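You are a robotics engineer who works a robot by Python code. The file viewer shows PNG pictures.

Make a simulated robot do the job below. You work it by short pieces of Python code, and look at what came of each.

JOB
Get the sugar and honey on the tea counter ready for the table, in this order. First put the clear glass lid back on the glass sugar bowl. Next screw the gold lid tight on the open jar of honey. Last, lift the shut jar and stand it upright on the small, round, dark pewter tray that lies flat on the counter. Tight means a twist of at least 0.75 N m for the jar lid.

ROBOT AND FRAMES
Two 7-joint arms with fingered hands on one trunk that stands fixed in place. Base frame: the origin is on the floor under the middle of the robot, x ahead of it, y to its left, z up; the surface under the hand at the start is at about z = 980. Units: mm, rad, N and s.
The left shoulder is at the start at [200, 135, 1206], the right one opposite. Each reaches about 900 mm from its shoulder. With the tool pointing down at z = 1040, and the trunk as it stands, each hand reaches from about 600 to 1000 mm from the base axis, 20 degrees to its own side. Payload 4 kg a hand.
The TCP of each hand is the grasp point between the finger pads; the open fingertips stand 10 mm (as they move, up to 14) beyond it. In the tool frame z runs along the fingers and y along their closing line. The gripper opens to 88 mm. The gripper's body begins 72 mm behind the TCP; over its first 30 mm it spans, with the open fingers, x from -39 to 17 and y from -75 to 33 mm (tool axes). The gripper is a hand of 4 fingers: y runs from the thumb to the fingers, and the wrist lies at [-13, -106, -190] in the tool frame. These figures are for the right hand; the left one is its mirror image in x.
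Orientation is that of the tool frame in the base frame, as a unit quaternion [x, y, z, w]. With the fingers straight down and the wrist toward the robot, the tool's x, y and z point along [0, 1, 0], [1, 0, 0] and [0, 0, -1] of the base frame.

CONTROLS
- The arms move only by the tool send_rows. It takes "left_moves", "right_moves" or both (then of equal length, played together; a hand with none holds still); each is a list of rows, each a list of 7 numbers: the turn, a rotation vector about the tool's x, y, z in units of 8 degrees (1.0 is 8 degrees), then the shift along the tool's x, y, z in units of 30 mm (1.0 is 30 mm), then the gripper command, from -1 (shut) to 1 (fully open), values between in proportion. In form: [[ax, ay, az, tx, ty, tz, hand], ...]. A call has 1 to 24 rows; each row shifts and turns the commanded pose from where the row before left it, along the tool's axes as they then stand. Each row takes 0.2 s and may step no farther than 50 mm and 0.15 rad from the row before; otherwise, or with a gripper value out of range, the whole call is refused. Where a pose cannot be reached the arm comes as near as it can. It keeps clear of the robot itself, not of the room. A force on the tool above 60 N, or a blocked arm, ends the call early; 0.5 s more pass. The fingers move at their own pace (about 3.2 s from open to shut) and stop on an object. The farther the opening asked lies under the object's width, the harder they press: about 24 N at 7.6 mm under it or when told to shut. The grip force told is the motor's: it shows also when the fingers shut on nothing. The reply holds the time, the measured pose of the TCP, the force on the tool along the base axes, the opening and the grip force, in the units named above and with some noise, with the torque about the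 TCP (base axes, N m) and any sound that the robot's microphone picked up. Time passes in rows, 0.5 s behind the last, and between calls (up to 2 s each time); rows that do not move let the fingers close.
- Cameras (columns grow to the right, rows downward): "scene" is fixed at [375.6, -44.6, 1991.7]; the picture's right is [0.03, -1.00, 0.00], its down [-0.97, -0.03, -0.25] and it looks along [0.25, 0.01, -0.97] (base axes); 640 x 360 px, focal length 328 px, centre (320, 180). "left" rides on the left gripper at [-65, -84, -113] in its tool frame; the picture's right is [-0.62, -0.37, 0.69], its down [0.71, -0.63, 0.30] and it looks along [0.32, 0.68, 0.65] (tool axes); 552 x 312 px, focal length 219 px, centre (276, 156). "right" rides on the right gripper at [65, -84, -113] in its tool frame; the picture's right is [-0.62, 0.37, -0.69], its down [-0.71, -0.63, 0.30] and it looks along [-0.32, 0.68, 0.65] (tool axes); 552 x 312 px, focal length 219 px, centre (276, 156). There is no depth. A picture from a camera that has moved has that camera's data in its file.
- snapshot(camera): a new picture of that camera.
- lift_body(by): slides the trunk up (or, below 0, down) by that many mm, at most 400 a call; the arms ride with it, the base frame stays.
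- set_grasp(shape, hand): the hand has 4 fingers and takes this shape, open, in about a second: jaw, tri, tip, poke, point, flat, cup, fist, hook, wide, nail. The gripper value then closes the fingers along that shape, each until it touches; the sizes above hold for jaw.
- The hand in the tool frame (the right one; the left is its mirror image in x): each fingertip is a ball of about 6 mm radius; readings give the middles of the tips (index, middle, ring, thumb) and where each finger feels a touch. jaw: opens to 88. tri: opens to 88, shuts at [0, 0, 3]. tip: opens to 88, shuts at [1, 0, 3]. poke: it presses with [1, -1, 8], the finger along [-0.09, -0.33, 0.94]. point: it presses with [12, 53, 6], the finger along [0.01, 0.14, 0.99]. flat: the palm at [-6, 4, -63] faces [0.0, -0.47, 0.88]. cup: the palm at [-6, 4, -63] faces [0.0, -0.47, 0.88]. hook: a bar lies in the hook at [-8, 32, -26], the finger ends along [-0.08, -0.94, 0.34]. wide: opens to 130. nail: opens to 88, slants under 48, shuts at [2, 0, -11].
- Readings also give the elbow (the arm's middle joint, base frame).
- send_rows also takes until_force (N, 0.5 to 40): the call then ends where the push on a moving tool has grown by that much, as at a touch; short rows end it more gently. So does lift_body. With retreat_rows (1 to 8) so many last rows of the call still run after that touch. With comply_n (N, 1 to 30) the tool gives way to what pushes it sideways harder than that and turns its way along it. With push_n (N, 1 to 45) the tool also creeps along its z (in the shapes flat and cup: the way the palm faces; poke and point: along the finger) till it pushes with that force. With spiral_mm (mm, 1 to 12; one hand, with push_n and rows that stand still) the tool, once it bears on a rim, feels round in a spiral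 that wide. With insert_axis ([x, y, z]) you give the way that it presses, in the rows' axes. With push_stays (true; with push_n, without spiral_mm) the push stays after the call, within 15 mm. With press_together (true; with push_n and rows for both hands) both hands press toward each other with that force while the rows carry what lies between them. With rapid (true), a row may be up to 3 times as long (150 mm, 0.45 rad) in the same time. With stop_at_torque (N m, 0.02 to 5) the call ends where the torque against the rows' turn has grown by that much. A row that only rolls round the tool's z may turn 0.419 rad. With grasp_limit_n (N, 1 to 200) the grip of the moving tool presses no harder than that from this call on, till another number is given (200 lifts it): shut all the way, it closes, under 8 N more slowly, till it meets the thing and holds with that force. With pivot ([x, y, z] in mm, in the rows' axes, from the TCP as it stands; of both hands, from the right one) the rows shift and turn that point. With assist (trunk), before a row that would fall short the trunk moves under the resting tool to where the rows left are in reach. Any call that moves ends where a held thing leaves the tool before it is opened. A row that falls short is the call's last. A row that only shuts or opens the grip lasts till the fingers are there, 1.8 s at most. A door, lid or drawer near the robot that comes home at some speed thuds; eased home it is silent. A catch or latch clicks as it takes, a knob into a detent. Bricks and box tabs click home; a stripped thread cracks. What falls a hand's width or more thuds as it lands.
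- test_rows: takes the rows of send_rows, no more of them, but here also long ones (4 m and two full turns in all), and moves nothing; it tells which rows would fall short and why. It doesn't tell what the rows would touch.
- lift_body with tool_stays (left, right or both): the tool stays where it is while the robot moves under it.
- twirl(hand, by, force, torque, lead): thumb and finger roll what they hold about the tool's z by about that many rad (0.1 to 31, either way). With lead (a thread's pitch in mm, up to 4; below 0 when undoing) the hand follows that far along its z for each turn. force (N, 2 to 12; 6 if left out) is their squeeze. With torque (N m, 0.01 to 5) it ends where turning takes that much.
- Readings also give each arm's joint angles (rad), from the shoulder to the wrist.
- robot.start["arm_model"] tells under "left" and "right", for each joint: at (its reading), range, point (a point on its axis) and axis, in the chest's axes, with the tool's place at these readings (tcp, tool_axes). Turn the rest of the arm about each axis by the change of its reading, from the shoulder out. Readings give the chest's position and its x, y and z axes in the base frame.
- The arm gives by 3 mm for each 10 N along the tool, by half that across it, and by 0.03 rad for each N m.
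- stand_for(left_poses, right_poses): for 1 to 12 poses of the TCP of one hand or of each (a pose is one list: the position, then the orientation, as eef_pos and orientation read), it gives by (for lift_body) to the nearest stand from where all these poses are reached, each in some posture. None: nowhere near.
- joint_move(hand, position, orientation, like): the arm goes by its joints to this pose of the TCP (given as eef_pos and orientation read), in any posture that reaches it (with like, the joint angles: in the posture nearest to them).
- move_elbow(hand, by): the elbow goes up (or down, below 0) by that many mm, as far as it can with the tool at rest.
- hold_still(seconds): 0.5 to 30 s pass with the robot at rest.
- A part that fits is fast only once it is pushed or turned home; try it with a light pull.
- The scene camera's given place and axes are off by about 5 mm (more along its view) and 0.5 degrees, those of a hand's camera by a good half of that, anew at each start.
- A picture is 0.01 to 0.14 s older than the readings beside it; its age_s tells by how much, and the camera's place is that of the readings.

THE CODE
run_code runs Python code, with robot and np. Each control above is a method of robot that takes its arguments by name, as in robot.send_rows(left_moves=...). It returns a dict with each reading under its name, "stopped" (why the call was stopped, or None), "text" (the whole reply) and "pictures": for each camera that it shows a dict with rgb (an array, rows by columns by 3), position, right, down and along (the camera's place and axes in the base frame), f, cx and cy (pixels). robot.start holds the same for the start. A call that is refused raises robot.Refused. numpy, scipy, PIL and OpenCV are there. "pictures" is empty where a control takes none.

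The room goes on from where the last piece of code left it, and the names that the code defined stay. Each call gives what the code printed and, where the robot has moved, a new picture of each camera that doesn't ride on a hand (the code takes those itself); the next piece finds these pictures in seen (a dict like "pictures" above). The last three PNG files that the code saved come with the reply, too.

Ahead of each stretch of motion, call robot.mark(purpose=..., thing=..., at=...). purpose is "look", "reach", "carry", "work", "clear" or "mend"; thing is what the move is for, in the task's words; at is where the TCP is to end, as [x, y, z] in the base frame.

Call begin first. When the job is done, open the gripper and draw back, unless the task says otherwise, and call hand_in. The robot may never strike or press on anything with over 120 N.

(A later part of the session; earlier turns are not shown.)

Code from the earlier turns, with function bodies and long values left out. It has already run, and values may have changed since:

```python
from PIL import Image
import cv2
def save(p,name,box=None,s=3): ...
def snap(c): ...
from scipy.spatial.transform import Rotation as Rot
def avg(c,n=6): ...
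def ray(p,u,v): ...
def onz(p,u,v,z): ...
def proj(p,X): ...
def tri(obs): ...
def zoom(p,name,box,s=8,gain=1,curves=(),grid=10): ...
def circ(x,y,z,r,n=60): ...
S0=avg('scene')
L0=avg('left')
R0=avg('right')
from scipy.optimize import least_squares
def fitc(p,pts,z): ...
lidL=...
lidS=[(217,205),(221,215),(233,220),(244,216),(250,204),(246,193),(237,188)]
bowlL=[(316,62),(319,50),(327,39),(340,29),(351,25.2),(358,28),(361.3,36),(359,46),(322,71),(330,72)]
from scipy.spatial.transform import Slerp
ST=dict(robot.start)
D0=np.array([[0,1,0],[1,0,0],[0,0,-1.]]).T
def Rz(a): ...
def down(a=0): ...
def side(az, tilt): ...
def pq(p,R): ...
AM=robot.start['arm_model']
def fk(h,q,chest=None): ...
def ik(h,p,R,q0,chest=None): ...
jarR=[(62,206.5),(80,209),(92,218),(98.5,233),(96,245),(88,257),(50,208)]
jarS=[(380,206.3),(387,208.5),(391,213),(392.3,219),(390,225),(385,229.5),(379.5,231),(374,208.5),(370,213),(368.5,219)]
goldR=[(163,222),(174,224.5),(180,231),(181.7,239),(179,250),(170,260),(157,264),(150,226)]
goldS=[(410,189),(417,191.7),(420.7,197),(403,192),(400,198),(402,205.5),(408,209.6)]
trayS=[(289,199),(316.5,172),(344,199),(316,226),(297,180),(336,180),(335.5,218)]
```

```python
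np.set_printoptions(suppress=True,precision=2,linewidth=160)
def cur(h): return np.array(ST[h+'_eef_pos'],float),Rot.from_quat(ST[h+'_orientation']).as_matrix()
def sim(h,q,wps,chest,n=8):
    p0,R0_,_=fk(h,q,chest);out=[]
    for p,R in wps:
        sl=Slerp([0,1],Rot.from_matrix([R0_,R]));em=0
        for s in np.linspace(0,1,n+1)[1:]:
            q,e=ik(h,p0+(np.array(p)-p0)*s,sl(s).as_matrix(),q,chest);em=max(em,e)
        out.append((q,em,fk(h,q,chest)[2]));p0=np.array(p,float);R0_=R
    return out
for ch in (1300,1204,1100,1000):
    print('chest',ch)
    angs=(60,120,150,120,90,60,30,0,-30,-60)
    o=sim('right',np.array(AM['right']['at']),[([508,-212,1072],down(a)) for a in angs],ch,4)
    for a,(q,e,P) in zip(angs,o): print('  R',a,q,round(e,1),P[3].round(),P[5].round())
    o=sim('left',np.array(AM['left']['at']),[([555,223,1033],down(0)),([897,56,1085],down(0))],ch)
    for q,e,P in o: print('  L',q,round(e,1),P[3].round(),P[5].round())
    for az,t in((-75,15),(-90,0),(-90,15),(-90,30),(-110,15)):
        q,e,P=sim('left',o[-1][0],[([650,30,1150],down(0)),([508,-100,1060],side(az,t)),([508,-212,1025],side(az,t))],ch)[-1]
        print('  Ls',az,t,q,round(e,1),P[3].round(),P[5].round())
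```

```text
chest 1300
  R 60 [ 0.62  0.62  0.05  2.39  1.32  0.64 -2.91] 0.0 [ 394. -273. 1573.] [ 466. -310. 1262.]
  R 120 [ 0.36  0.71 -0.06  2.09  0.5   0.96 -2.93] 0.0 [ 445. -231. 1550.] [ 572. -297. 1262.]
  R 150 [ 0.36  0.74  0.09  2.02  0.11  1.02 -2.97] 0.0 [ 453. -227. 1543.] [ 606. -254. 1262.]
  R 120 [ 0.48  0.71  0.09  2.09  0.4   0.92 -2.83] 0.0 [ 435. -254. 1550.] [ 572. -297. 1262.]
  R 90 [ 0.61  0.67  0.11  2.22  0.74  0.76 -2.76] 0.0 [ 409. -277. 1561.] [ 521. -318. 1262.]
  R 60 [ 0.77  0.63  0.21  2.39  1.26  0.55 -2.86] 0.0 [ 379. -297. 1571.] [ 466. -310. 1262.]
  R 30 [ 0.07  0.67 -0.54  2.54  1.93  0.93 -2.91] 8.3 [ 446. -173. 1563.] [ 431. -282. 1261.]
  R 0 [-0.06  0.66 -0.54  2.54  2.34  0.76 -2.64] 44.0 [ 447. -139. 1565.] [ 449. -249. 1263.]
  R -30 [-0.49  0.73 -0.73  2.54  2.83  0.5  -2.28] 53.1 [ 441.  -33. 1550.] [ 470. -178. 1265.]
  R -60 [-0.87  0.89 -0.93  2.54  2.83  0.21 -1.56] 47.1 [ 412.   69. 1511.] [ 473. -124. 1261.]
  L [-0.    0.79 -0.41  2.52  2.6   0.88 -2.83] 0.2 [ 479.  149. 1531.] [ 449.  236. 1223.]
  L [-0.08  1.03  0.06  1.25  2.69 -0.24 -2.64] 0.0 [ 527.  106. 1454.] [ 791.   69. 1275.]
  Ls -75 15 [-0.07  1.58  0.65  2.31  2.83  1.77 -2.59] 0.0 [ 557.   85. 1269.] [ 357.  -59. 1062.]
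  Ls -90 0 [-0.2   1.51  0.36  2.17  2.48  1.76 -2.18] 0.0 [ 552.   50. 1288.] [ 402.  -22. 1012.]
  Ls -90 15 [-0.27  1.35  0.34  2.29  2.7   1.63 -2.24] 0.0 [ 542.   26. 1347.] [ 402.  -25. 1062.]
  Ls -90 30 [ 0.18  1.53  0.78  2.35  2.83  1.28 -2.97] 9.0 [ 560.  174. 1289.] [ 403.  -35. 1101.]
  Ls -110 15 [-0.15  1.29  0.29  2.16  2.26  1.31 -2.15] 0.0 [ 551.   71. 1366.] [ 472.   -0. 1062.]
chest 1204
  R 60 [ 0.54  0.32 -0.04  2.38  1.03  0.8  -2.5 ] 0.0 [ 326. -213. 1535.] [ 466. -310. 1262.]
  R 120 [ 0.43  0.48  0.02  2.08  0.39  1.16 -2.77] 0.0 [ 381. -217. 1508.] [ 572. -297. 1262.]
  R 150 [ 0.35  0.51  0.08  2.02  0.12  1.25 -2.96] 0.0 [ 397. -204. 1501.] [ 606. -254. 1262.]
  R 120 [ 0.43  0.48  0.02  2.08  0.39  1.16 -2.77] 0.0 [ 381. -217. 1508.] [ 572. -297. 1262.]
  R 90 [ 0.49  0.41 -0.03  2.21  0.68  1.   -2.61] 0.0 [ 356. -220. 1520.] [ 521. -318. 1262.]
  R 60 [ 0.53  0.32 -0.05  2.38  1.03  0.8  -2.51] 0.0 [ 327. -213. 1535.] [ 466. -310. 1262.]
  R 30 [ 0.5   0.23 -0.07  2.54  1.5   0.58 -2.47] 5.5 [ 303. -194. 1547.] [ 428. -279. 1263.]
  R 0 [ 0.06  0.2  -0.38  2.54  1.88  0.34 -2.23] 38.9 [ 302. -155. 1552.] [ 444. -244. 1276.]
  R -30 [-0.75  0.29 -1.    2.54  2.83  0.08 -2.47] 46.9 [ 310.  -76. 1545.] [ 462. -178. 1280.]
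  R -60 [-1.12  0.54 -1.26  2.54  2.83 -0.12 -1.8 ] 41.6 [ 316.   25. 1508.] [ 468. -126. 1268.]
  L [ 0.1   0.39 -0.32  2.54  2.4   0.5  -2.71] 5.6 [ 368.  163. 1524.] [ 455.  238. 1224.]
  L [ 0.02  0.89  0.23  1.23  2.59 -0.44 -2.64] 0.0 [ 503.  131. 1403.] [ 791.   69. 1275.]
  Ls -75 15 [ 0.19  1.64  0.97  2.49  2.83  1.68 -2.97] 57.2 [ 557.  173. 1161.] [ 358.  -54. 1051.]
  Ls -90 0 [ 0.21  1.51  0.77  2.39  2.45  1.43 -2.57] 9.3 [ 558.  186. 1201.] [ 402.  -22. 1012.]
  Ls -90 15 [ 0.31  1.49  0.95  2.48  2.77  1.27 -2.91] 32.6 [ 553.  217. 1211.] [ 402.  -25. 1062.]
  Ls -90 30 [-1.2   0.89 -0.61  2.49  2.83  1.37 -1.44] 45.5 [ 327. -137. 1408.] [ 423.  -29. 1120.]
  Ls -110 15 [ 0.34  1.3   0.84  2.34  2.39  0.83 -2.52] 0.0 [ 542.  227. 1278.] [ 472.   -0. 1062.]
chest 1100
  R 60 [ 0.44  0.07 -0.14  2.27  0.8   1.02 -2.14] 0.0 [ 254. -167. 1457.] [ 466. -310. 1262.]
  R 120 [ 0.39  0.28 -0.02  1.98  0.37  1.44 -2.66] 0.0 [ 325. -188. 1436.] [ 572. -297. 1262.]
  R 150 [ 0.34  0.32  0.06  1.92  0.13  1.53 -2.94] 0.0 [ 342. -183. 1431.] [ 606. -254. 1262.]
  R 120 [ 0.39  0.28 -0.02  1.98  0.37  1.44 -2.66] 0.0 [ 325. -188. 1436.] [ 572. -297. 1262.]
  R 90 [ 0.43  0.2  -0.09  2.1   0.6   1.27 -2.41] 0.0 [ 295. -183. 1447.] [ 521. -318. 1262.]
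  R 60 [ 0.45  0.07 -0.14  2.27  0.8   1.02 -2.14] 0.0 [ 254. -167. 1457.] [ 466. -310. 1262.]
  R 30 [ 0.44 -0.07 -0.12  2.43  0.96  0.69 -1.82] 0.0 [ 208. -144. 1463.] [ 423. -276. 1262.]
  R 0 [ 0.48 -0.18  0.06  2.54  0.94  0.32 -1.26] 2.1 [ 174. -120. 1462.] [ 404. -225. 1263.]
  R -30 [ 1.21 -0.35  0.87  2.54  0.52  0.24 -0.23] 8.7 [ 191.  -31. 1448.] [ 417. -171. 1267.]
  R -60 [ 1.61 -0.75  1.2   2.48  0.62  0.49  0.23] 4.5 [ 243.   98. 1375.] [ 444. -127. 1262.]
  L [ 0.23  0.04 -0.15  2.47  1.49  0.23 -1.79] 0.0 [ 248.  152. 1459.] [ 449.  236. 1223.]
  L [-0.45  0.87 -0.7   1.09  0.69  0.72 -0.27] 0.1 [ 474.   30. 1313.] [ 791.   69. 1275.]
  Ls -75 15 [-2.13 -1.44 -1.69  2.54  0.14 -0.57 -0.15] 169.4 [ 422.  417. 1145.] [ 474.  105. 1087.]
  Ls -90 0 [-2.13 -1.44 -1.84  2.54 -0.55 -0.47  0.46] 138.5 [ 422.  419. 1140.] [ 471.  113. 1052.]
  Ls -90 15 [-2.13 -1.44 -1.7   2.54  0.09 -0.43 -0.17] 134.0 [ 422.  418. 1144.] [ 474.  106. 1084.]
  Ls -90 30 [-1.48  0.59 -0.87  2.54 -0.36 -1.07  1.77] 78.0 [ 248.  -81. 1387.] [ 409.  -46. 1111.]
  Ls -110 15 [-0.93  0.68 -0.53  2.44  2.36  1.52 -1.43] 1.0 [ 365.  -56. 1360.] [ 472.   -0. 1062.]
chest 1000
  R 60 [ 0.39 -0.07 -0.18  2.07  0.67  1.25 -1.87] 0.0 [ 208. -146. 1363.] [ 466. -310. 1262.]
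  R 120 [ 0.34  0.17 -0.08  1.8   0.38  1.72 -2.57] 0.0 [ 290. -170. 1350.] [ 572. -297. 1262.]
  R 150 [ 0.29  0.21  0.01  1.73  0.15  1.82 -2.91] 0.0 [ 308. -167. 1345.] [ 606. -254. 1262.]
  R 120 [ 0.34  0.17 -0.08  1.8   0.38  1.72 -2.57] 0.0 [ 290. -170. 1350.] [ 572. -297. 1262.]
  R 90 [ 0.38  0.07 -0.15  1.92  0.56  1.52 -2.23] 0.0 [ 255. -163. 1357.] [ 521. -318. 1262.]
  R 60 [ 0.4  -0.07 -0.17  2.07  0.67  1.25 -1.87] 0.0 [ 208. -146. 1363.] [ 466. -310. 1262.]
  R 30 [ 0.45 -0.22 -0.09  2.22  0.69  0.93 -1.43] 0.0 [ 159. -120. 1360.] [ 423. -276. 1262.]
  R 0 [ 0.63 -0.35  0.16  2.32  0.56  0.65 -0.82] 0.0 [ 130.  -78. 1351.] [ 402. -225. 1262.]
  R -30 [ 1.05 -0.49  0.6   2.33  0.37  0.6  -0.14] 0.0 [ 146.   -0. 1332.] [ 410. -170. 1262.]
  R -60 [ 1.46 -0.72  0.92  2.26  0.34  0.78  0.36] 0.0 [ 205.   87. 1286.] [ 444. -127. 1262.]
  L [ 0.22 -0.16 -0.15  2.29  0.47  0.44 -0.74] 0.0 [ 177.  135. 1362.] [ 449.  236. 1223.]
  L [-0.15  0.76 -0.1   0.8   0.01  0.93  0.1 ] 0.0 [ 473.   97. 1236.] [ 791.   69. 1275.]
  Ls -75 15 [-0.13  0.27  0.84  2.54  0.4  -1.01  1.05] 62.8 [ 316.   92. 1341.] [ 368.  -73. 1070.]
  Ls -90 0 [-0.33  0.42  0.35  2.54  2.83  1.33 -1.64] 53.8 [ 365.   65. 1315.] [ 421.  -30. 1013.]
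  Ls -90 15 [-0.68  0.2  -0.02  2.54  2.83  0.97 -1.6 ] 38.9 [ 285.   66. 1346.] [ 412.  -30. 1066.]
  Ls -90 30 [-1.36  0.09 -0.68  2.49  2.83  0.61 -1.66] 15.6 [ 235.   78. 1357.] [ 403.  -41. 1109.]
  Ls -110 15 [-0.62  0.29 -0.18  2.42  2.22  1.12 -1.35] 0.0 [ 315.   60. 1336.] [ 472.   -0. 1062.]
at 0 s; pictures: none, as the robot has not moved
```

```python
G={'left':1.0,'right':1.0}
def gw(w,full=88): return 2*w/full-1
def poses(p0,R0_,wps,n,ease=True,smooth=0):
    P=[np.array(p0,float)]+[np.array(w[0],float) for w in wps];Rs=[R0_]+[w[1] for w in wps]
    L=[max(np.linalg.norm(P[i+1]-P[i]),300*Rot.from_matrix(Rs[i+1]@Rs[i].T).magnitude(),1e-3) for i in range(len(wps))]
    s=np.r_[0,np.cumsum(L)]/sum(L);s[-1]=1
    t=np.linspace(0,1,n+1)
    if ease and n>3:
        v=np.minimum(1,np.minimum(np.arange(1,n+1),np.arange(n,0,-1))/min(3.0,n/2));t=np.r_[0,np.cumsum(v)]/v.sum()
    t=np.clip(t,0,1)
    X=np.stack([np.interp(t,s,np.array(P)[:,k]) for k in range(3)],1)
    for _ in range(smooth): X[1:-1]=(X[:-2]+2*X[1:-1]+X[2:])/4
    return X,Slerp(s,Rot.from_matrix(Rs))(t).as_matrix()
def torows(X,Rs,g):
    n=len(X)-1;g=np.broadcast_to(g,n)
    return [[float(v) for v in np.r_[Rot.from_matrix(Rs[i].T@Rs[i+1]).as_rotvec()/np.radians(8),Rs[i].T@(X[i+1]-X[i])/30,g[i]]] for i in range(n)]
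def rows(h,wps,n,g=None,frm=None,**k):
    p,R=cur(h) if frm is None else frm
    return torows(*poses(p,R,wps,n,**k),G[h] if g is None else g)
def upd(r,hs=('left','right'),full=False):
    ST.update(r)
    if full: print(r['text']);return r
    print('t',r['t'],'stopped',r['stopped'],'chest',r['chest position'][2])
    for l in r['text'].split('\n'):
        if any(l.startswith(h) for h in hs) or not l.startswith(('left','right','t:','chest','trunk')): print('  ',l)
    return r
def send(left=None,right=None,**k):
    a={};hs=[]
    if left is not None: a['left_moves']=left;hs.append('left')
    if right is not None: a['right_moves']=right;hs.append('right')
    r=robot.send_rows(**a,**k)
    if left is not None: G['left']=left[-1][6]
    if right is not None: G['right']=right[-1][6]
    return upd(r,hs)
def still(n,g): return [[0,0,0,0,0,0,float(g)]]*n
for a in (0,-20,-35):
    rr=rows('left',[([556,222,1090],down(a)),([555,223,1033],down(a)),([560,220,1100],down(a)),([760,60,1130],down(-5)),([897,56,1120],down(0)),([897,56,1085],down(0))],24)
    print(a,robot.test_rows(left_moves=rr)['text'])
```

```text
0 every row is in reach
left fingertips at the last pose, as now bent (base frame): [[945.0, 51.0, 1085.0], [946.0, 65.0, 1084.0], [946.0, 79.0, 1087.0], [846.0, 56.0, 1086.0]]
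-20 every row is in reach
left fingertips at the last pose, as now bent (base frame): [[945.0, 51.0, 1085.0], [946.0, 65.0, 1084.0], [946.0, 79.0, 1087.0], [846.0, 56.0, 1086.0]]
-35 every row is in reach
left fingertips at the last pose, as now bent (base frame): [[944.0, 50.0, 1085.0], [945.0, 64.0, 1084.0], [945.0, 78.0, 1087.0], [845.0, 55.0, 1086.0]]
at 0 s; pictures: scene
```

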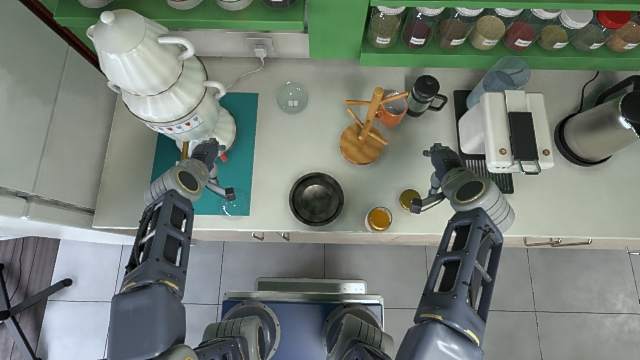

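```python
robot.mark(purpose='reach',thing='clear glass lid',at=[555,223,1033])
upd(robot.set_grasp(shape='tri',hand='left'),['left'])
send(left=rows('left',[([560,220,1120],down(-20)),([555,223,1075],down(-20))],8,gw(48),smooth=1))
L1=avg('left')
zoom(L1,'a.png',(0,0,552,312),2.5,1,[circ(555,223,990,50.3),np.array([[555,223,1030]])],grid=50)
zoom(L1,'b.png',(270,140,450,300),7,2)
```

```text
t 0.9 stopped None chest 1203.8
   left_eef_pos: [604.5, 205.6, 1221.2]
   left_orientation: [0.707, 0.707, -0.001, 0.0]
   left_contact_force: [0.1, 0.2, 0.5]
   left_ft_torque: [-0.01, -0.02, 0.02]
   left_gripper_width: 86.1
   left_gripper_force: 0.1
   left_shape: tri
   left_fingertips: [[-6.4, 48.9, 1.9], [7.2, 48.8, 3.0], [21.0, -7.1, -42.1], [-0.2, -49.9, -0.1]]
   left_joint angles: [0.182, -0.03, -0.087, 2.217, 0.461, 0.363, -0.654]
   left_elbow: [222.8, 143.6, 1564.0]
t 3.5 stopped None chest 1203.8
   left_eef_pos: [554.8, 220.7, 1077.6]
   left_orientation: [0.819, 0.573, 0.001, -0.003]
   left_contact_force: [0.7, 0.5, -0.5]
   left_ft_torque: [-0.02, 0.0, -0.01]
   left_gripper_width: 48.2
   left_gripper_force: 0.1
   left_shape: tri
   left_fingertips: [[-6.5, 29.4, 3.1], [6.6, 30.2, 2.8], [22.0, -5.6, -46.8], [0.7, -30.2, 3.1]]
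   left_joint angles: [0.337, 0.26, -0.154, 2.466, 1.682, 0.496, -2.402]
   left_elbow: [319.0, 183.4, 1542.9]
   left joints allow a turn about the tool's z of: [3.665, -0.524]
at 3 s; pictures: scene, a.png, b.png
```

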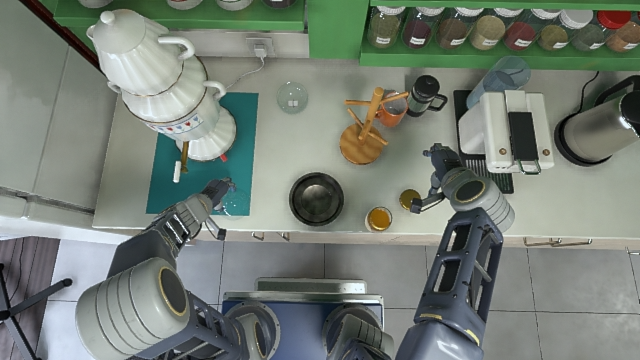

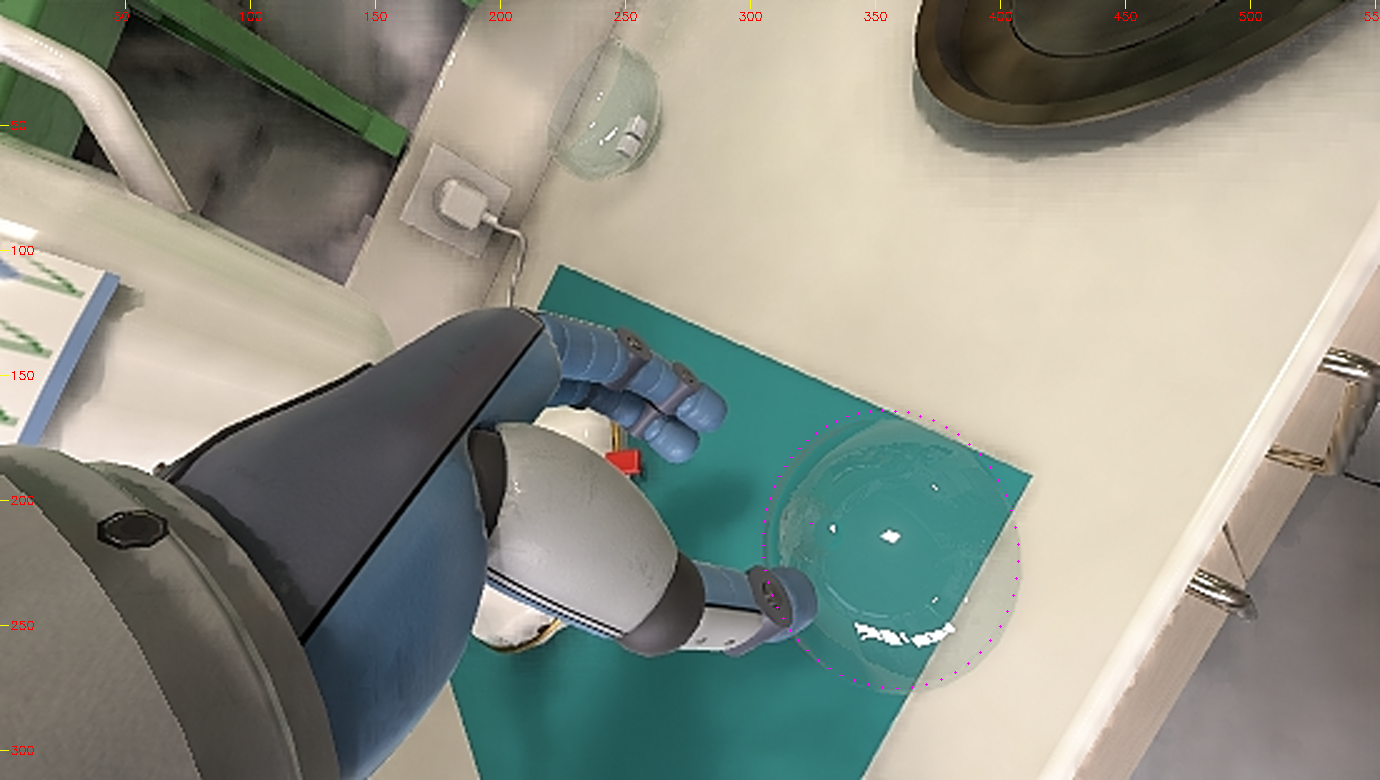

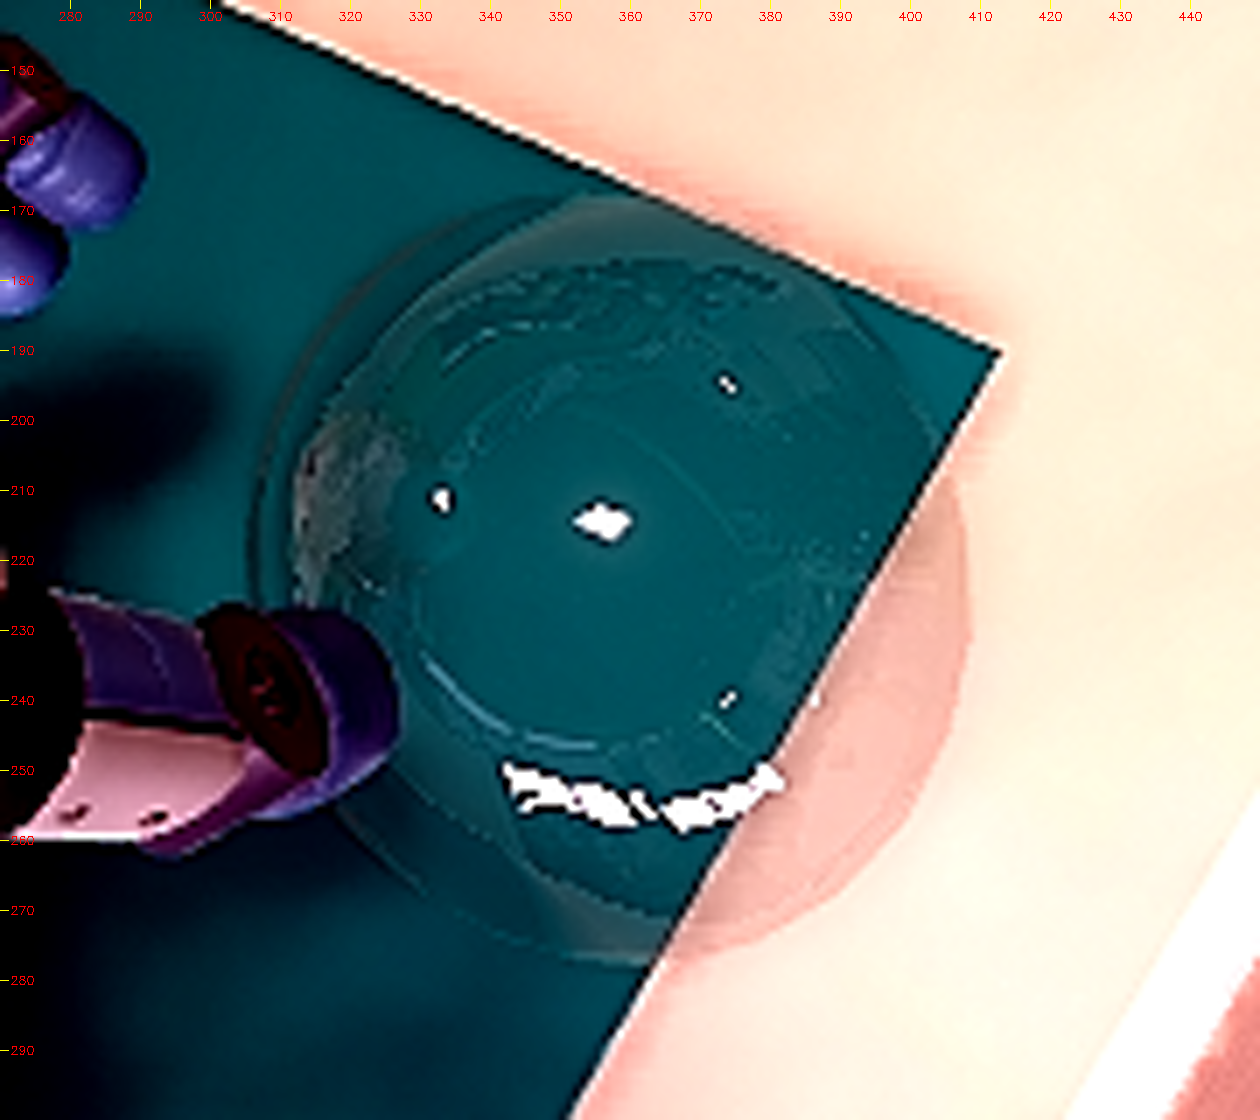

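```python
zoom(L1,'a.png',(300,185,360,240),16,4)
zoom(L1,'b.png',(210,5,280,80),12,3,[circ(897,56,1040,48.5)])
lid1=[(305.3,218),(308,200),(316,184.5),(330,173),(345,168),(392,185),(403,202),(408.5,228),(405,247),(395,263),(380,273.5),(361,278),(345,275),(330,267.5)]
for z in (981,985,990,995): print(z,fitc(L0,lidL,z),fitc(L1,lid1,z))
print('mat',tri([(L0,479.2,277),(L1,413,190.3)]),tri([(L0,304.8,102.8),(L1,559/2.5,264/2.5)]))
print('hl knob',tri([(L0,411,272.8),(L1,333,211.3)]),'hl dome',tri([(L0,420.4,273.2),(L1,356.2,214.6)]))
print(upd(robot.snapshot(camera='left'),['left'])['t'])
```

```text
981 (array([555.5, 225. ,  51.6]), np.float64(0.57)) (array([558.1, 226.3,  52.5]), np.float64(0.64))
985 (array([555.1, 224.1,  51. ]), np.float64(0.57)) (array([556.2, 225.6,  51.5]), np.float64(0.63))
990 (array([554.6, 222.9,  50.3]), np.float64(0.56)) (array([553.7, 224.7,  50.3]), np.float64(0.61))
995 (array([554.2, 221.7,  49.6]), np.float64(0.55)) (array([551.3, 223.8,  49. ]), np.float64(0.6))
mat (array([519.81, 174.9 , 980.89]), [array([-1.,  0.]), array([ 1. , -0.6])]) (array([937.13, 176.26, 981.15]), [array([-0.2,  0.1]), array([ 0.2, -0.2])])
hl knob (array([ 551.48,  221.2 , 1022.93]), [array([-0.4,  0.2]), array([ 0.4, -0.5])]) hl dome (array([548.95, 219.29, 989.25]), [array([ 0.9, -0.3]), array([-0.8,  0.8])])
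Traceback (most recent call last):
  File "code8", line 8, in <module>
    print(upd(robot.snapshot(camera='left'),['left'])['t'])
          ~~~^^^^^^^^^^^^^^^^^^^^^^^^^^^^^^^^^^^^^^^^
  File "code6", line 24, in upd
    print('t',r['t'],'stopped',r['stopped'],'chest',r['chest position'][2])
              ~^^^^^
KeyError: 't'
at 3 s; pictures: a.png, b.png
```

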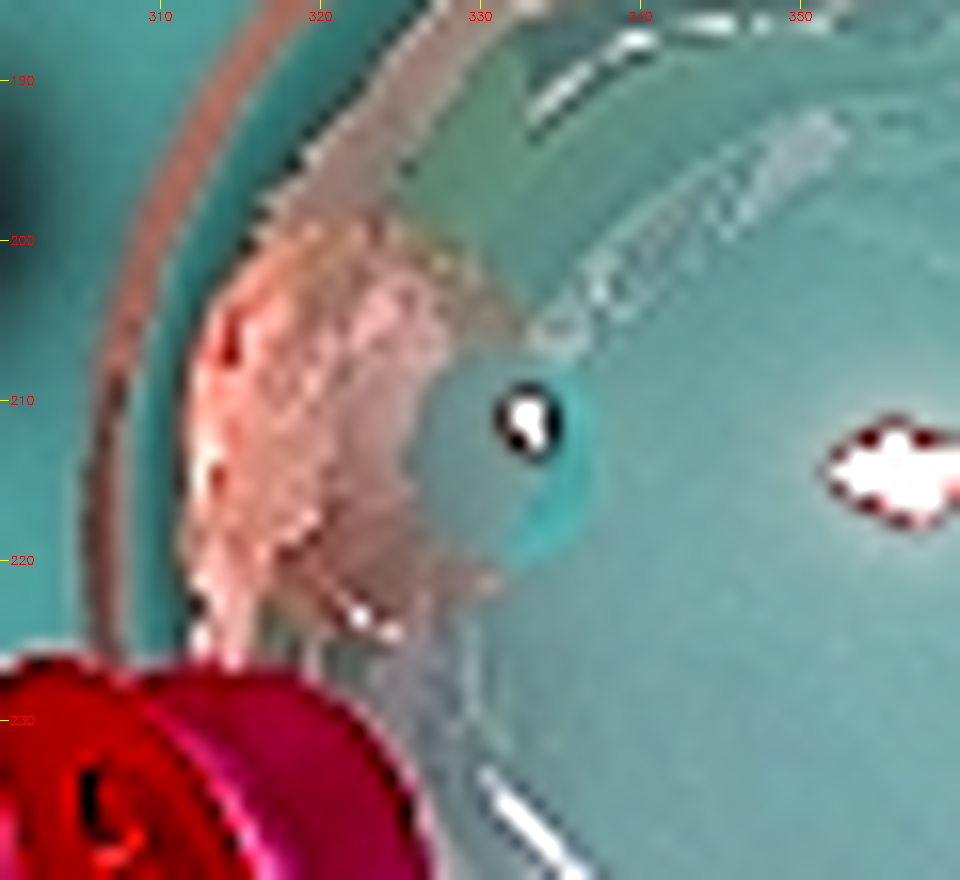

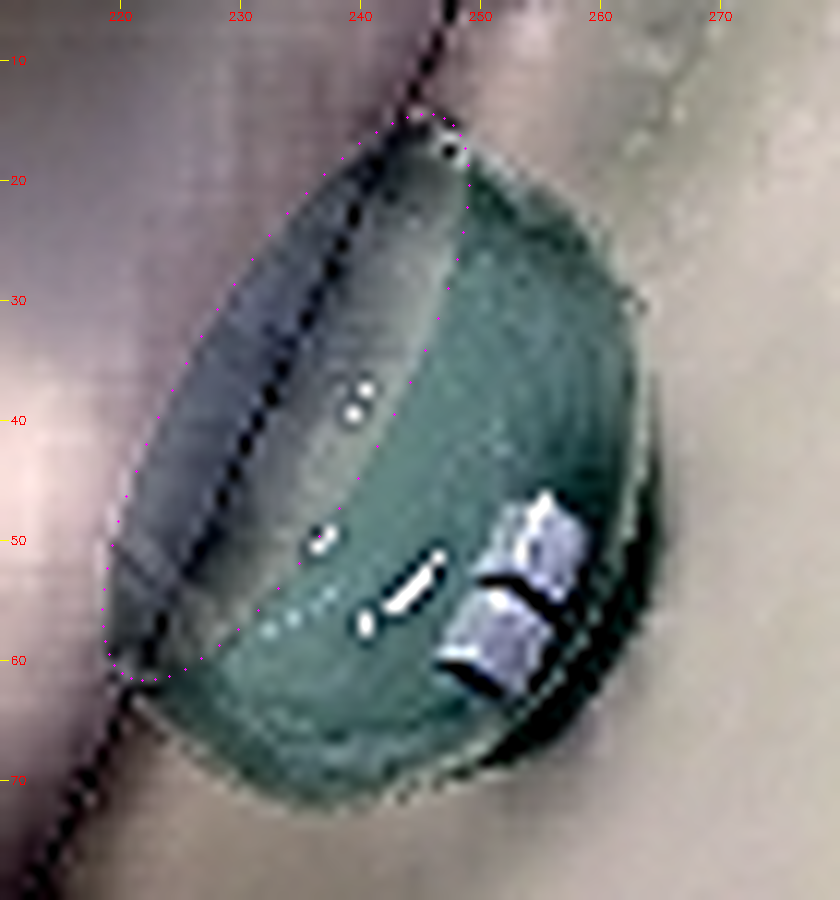

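```python
K,e=tri([(L0,404.4,271.7),(L1,324.7,212)]);print(K,e,np.linalg.norm(K-L1['position'])*13.2/219*0.92)
for z in(1025,1030,1035):print(onz(L1,324.7,212,z))
p,R=cur('left');print(R.T@(L1['position']-p))
print(D0.T@(L0['position']-robot.start['left_eef_pos']))
```

```text
[ 555.13  225.02 1027.78] [array([-0.3,  0.1]), array([ 0.3, -0.3])] 10.767313695488276
[ 556.91  225.98 1025.  ]
[ 553.86  224.85 1030.  ]
[ 550.82  223.71 1035.  ]
[ -63.54  -82.21 -113.12]
[ -66.1  -83.2 -115. ]
at 3 s; pictures: none, as the robot has not moved
```

```python
send(left=rows('left',[([555,224.5,1030],down(-20))],5,gw(40),frm=(np.array([555,223,1075.5]),down(-20))))
r=send(left=still(1,-1),grasp_limit_n=12)
L2=avg('left')
zoom(L2,'a.png',(220,110,420,290),6,1.5)
```

```text
t 4.7 stopped None chest 1203.8
   left_eef_pos: [554.5, 224.1, 1030.7]
   left_orientation: [0.819, 0.573, -0.001, -0.003]
   left_contact_force: [-0.3, 0.1, -0.3]
   left_ft_torque: [-0.01, 0.03, -0.02]
   left_gripper_width: 39.9
   left_gripper_force: 0.2
   left_shape: tri
   left_fingertips: [[-7.2, 26.4, 3.0], [6.7, 25.8, 2.5], [20.9, -6.5, -46.7], [0.1, -25.7, 1.8]]
   left_joint angles: [0.321, 0.408, -0.182, 2.484, 1.946, 0.565, -2.698]
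   left_elbow: [366.6, 199.8, 1520.8]
   left joints allow a turn about the tool's z of: [3.84, -0.349]
t 6.6 stopped None chest 1203.8
   left_eef_pos: [554.5, 223.9, 1031.0]
   left_orientation: [0.82, 0.573, 0.002, -0.003]
   left_contact_force: [-0.7, -1.2, -0.3]
   left_mean force: [0.28, -0.05, 0.08]
   left_ft_torque: [0.01, -0.01, 0.01]
   left_gripper_width: 14.5
   left_gripper_force: 9.2
   left_shape: tri
   left_fingertips: [[-8.1, 10.1, 3.0], [7.5, 13.3, 3.6], [21.2, -6.0, -49.8], [0.0, -15.0, 1.7]]
   left_touch: [[-5.3, 7.4, 2.5], [5.9, 9.8, 2.7], -, [1.2, -12.0, 1.3]]
   left_joint angles: [0.321, 0.408, -0.182, 2.484, 1.946, 0.565, -2.7]
   left_elbow: [365.2, 198.9, 1521.7]
   left joints allow a turn about the tool's z of: [3.84, -0.349]
at 7 s; pictures: scene, a.png
```

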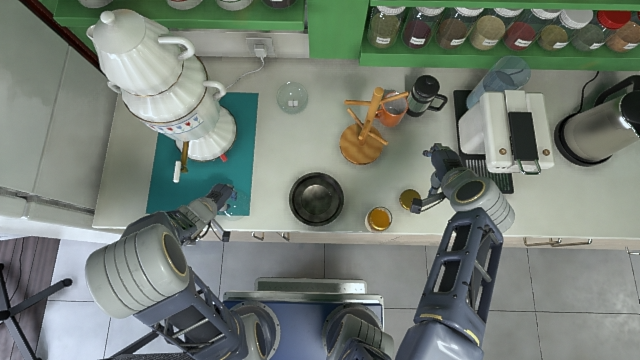

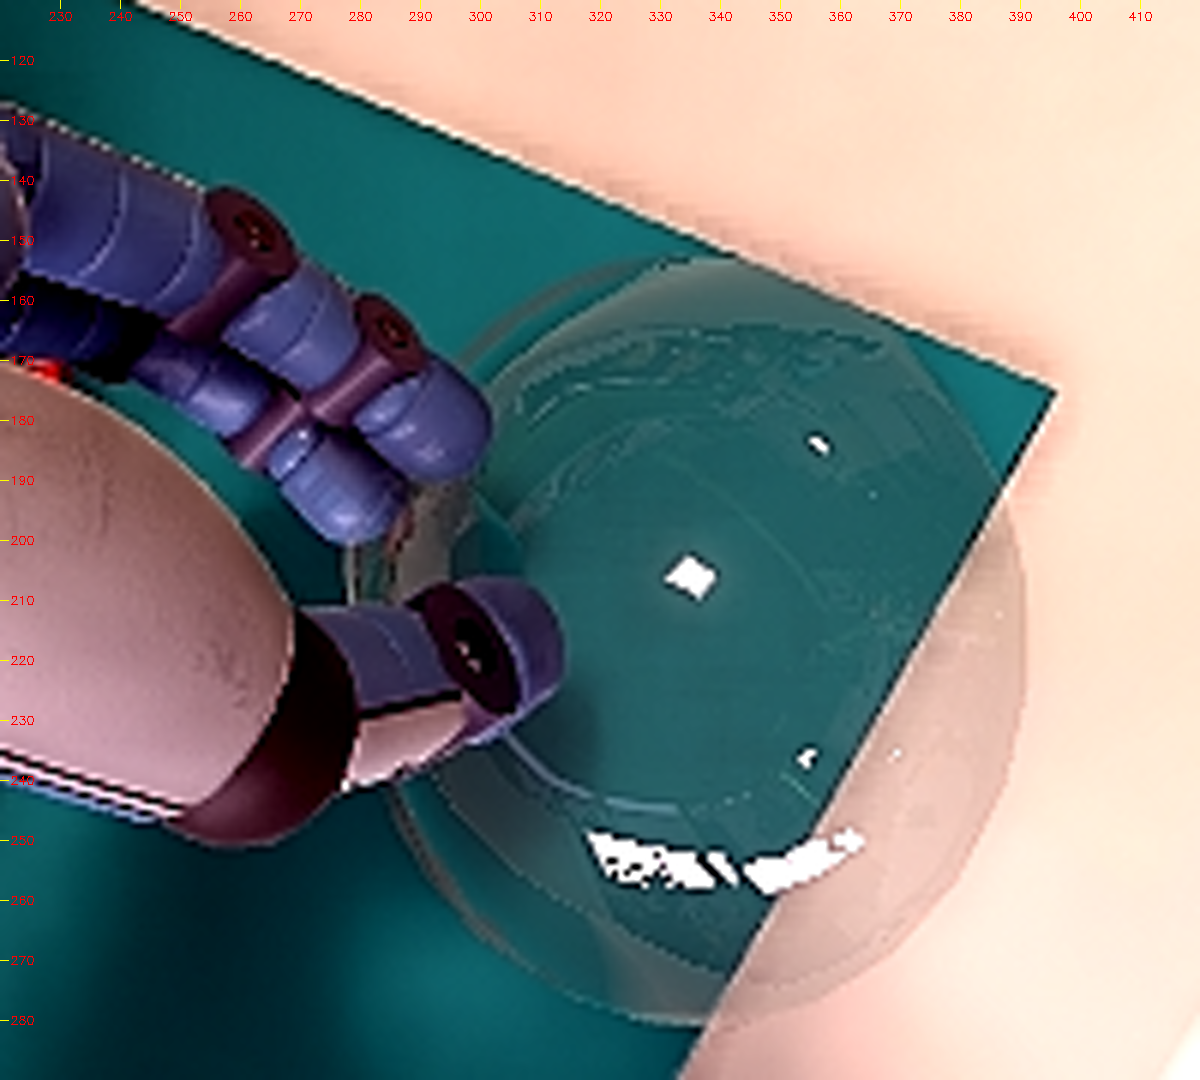

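```python
robot.mark(purpose='carry',thing='clear glass lid',at=[897,56,1083])
rr=rows('left',[([556,222,1090],down(-20)),([690,90,1125],down(-12)),([860,57,1122],down(-5)),([897,56,1108],down(-5))],19,smooth=1)
t=robot.test_rows(left_moves=rr)['text'];print(t)
if t.startswith('every'):
    send(left=rr)
    L3=avg('left');p,R=cur('left')
    zoom(L3,'a.png',(250,120,450,300),6,2.5)
    zoom(L3,'b.png',(250,120,450,300),6,2.5,[circ(897,56,1040,48.5),circ(p[0],p[1],p[2]-42,50.5)])
```

```text
every row is in reach
left fingertips at the last pose, as now bent (base frame): [[906.0, 50.0, 1106.0], [910.0, 64.0, 1106.0], [892.0, 79.0, 1159.0], [882.0, 59.0, 1107.0]]
t 11.1 stopped None chest 1205.2
   left_eef_pos: [897.5, 56.7, 1109.6]
   left_orientation: [0.738, 0.675, -0.002, 0.001]
   left_contact_force: [0.4, 0.0, -0.4]
   left_ft_torque: [0.01, 0.0, 0.02]
   left_gripper_width: 13.9
   left_gripper_force: 11.7
   left_shape: tri
   left_fingertips: [[-6.9, 9.3, 2.8], [7.5, 13.3, 3.6], [20.2, -3.8, -55.2], [-0.5, -14.8, 1.5]]
   left_touch: [[-3.8, 7.4, 2.6], [6.0, 10.0, 1.3], -, [0.4, -10.2, 1.0]]
   left_joint angles: [-0.4, 0.915, -0.588, 1.211, 0.843, 0.557, -0.529]
   left_elbow: [486.8, 36.9, 1399.2]
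   left joints allow a turn about the tool's z of: [1.047, -1.222]
at 11 s; pictures: scene, a.png, b.png
```

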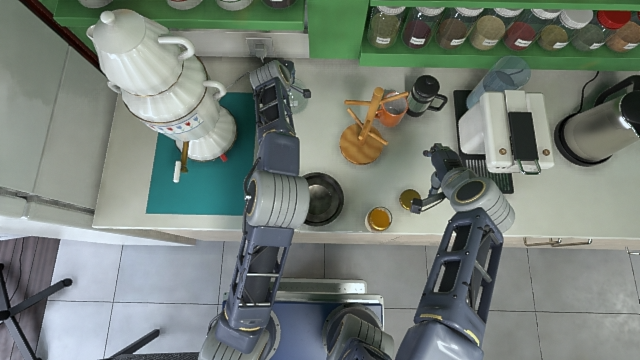

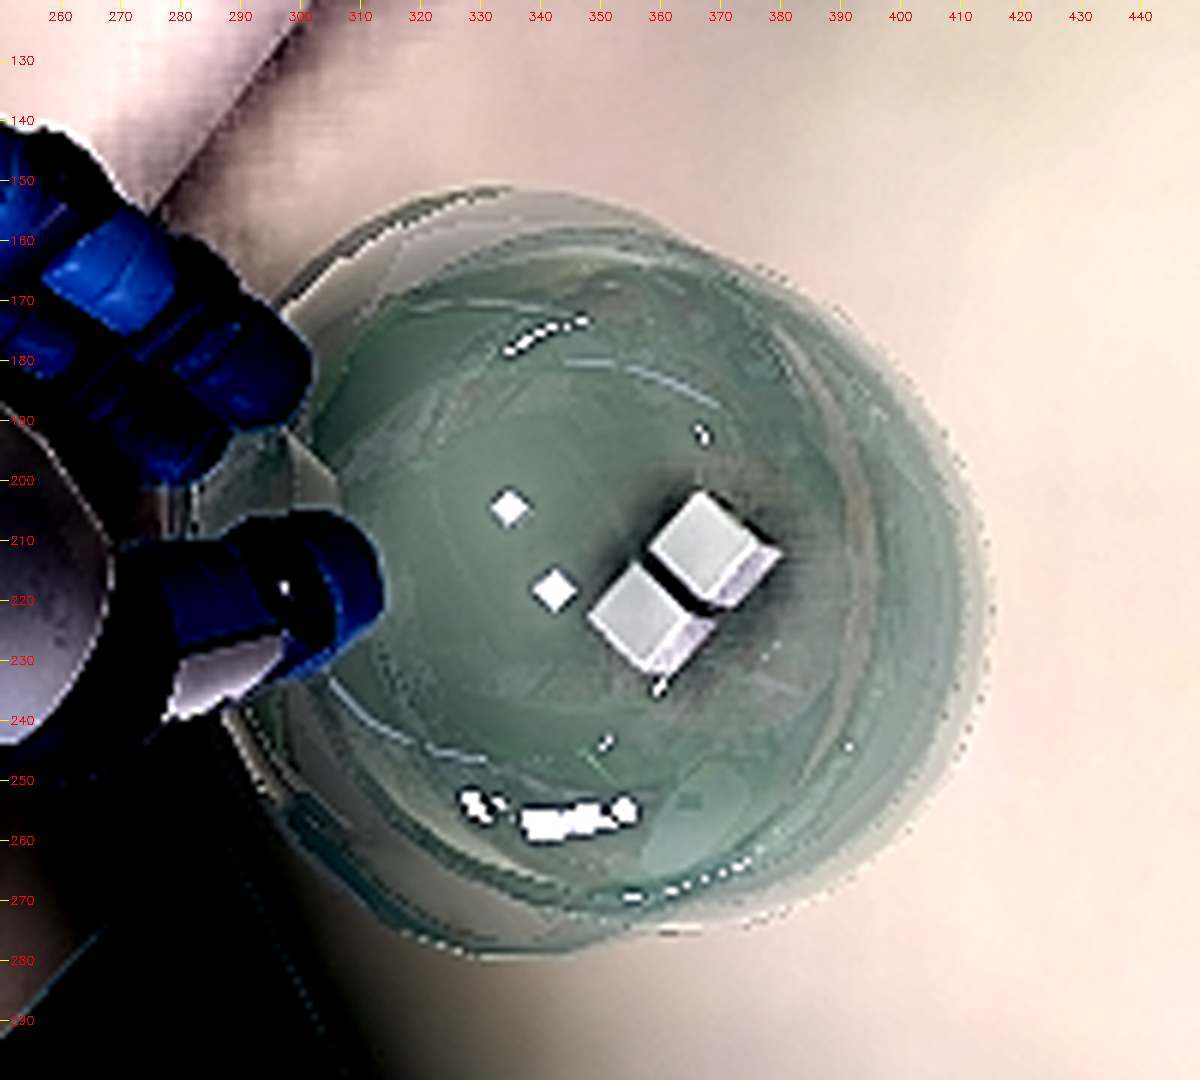

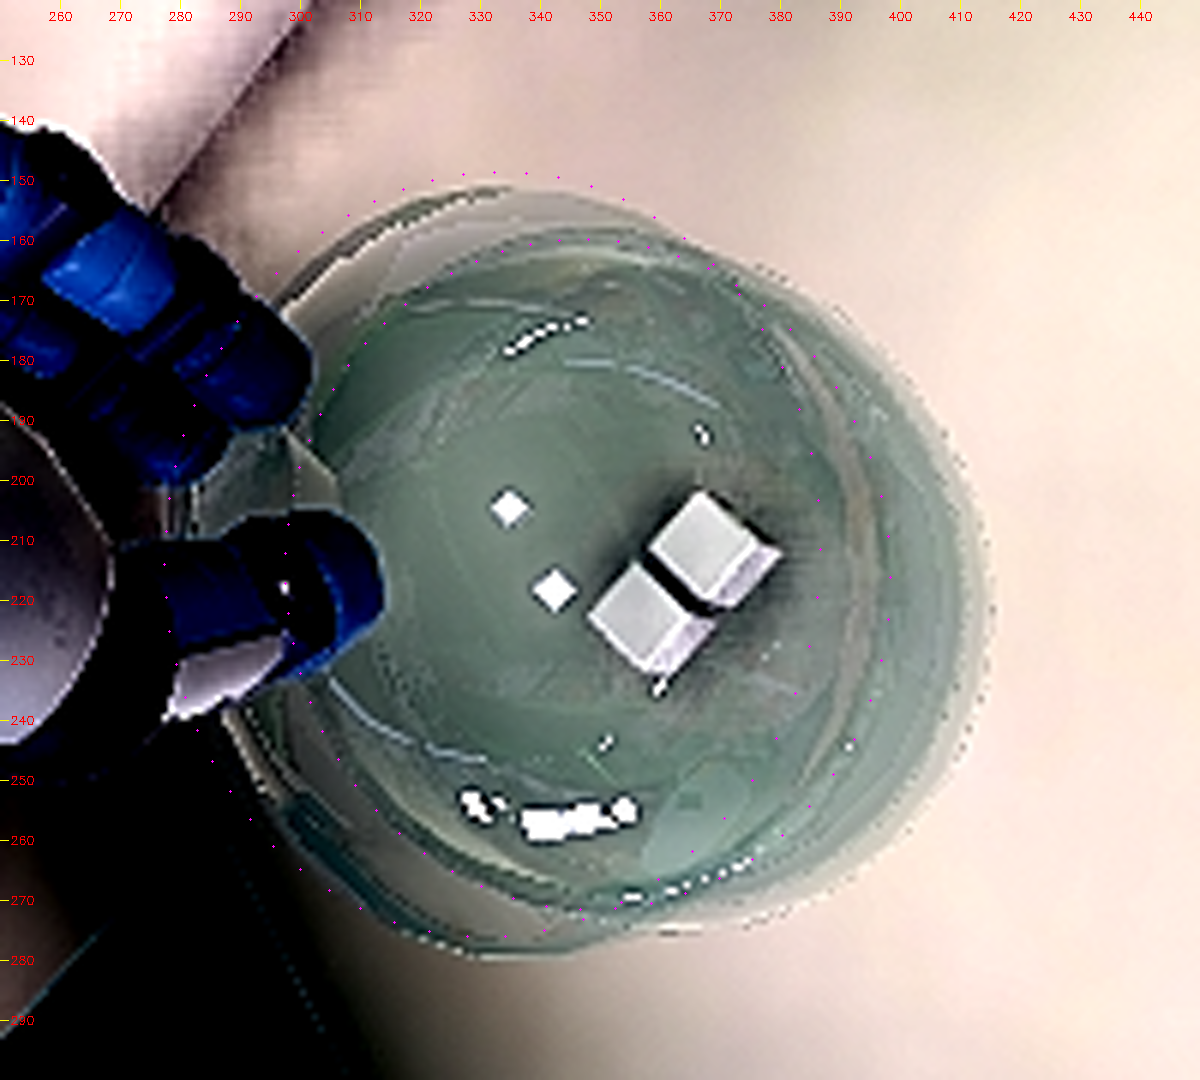

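```python
rim3=[(304,188),(313,174),(330,162),(348,158),(368,162),(381,173),(392,192),(396.3,215),(393,238),(384,255),(355,272.5),(340,271.5),(322,264),(306,248)]
lid3=[(297,169),(313,157),(333,151.3),(352,154),(277.5,205),(287,239),(296,253),(313,272),(333,279),(350,277),(389.5,215)]
b,_=fitc(L3,rim3,1040);l,_=fitc(L3,lid3,p[2]-41);print(b,l,R.T@(L3['position']-p))
tg=np.r_[p[:2]+b[:2]-l[:2]];print(tg)
if np.linalg.norm(b[:2]-l[:2])<4:
    rr=rows('left',[([*tg,1098],down(-5)),([*tg,1074],down(-5))],12,ease=False)
    send(left=rr,until_force=2.5)
    L4=avg('left');p,R=cur('left')
    zoom(L4,'a.png',(250,120,450,300),6,2.5)
    zoom(L4,'b.png',(250,120,450,300),6,2.5,[circ(b[0],b[1],1040,b[2])])
```

```text
[897.8  56.2  49.1] [894.2  55.1  49. ] [ -65.01  -83.93 -114.82]
[901.1  57.8]
t 13.4 stopped stopped in row 9 (left hand): the force on the tool changed by as much as was asked; the commanded pose now lies on the row's line, as far along as the tool got chest 1205.2
   left_eef_pos: [900.3, 57.6, 1087.3]
   left_orientation: [0.735, 0.678, -0.001, 0.002]
   left_contact_force: [0.0, -0.3, -0.9]
   left_ft_torque: [0.02, -0.04, -0.02]
   left_gripper_width: 13.8
   left_gripper_force: 12.2
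   left_shape: tri
   left_fingertips: [[-6.9, 9.3, 2.8], [7.5, 13.3, 3.6], [20.2, -3.8, -55.2], [-0.5, -14.8, 1.5]]
   left_touch: [[-4.0, 7.2, 1.8], [6.9, 9.5, 1.8], -, [1.3, -9.9, 1.0]]
   left_joint angles: [-0.382, 0.948, -0.56, 1.21, 0.855, 0.518, -0.539]
   left_elbow: [493.6, 36.8, 1389.8]
   left joints allow a turn about the tool's z of: [1.047, -1.222]
   stopped in row 9 (left hand): the force on the tool changed by as much as was asked; the commanded pose now lies on the row's line, as far along as the tool got
at 13 s; pictures: scene, a.png, b.png
```

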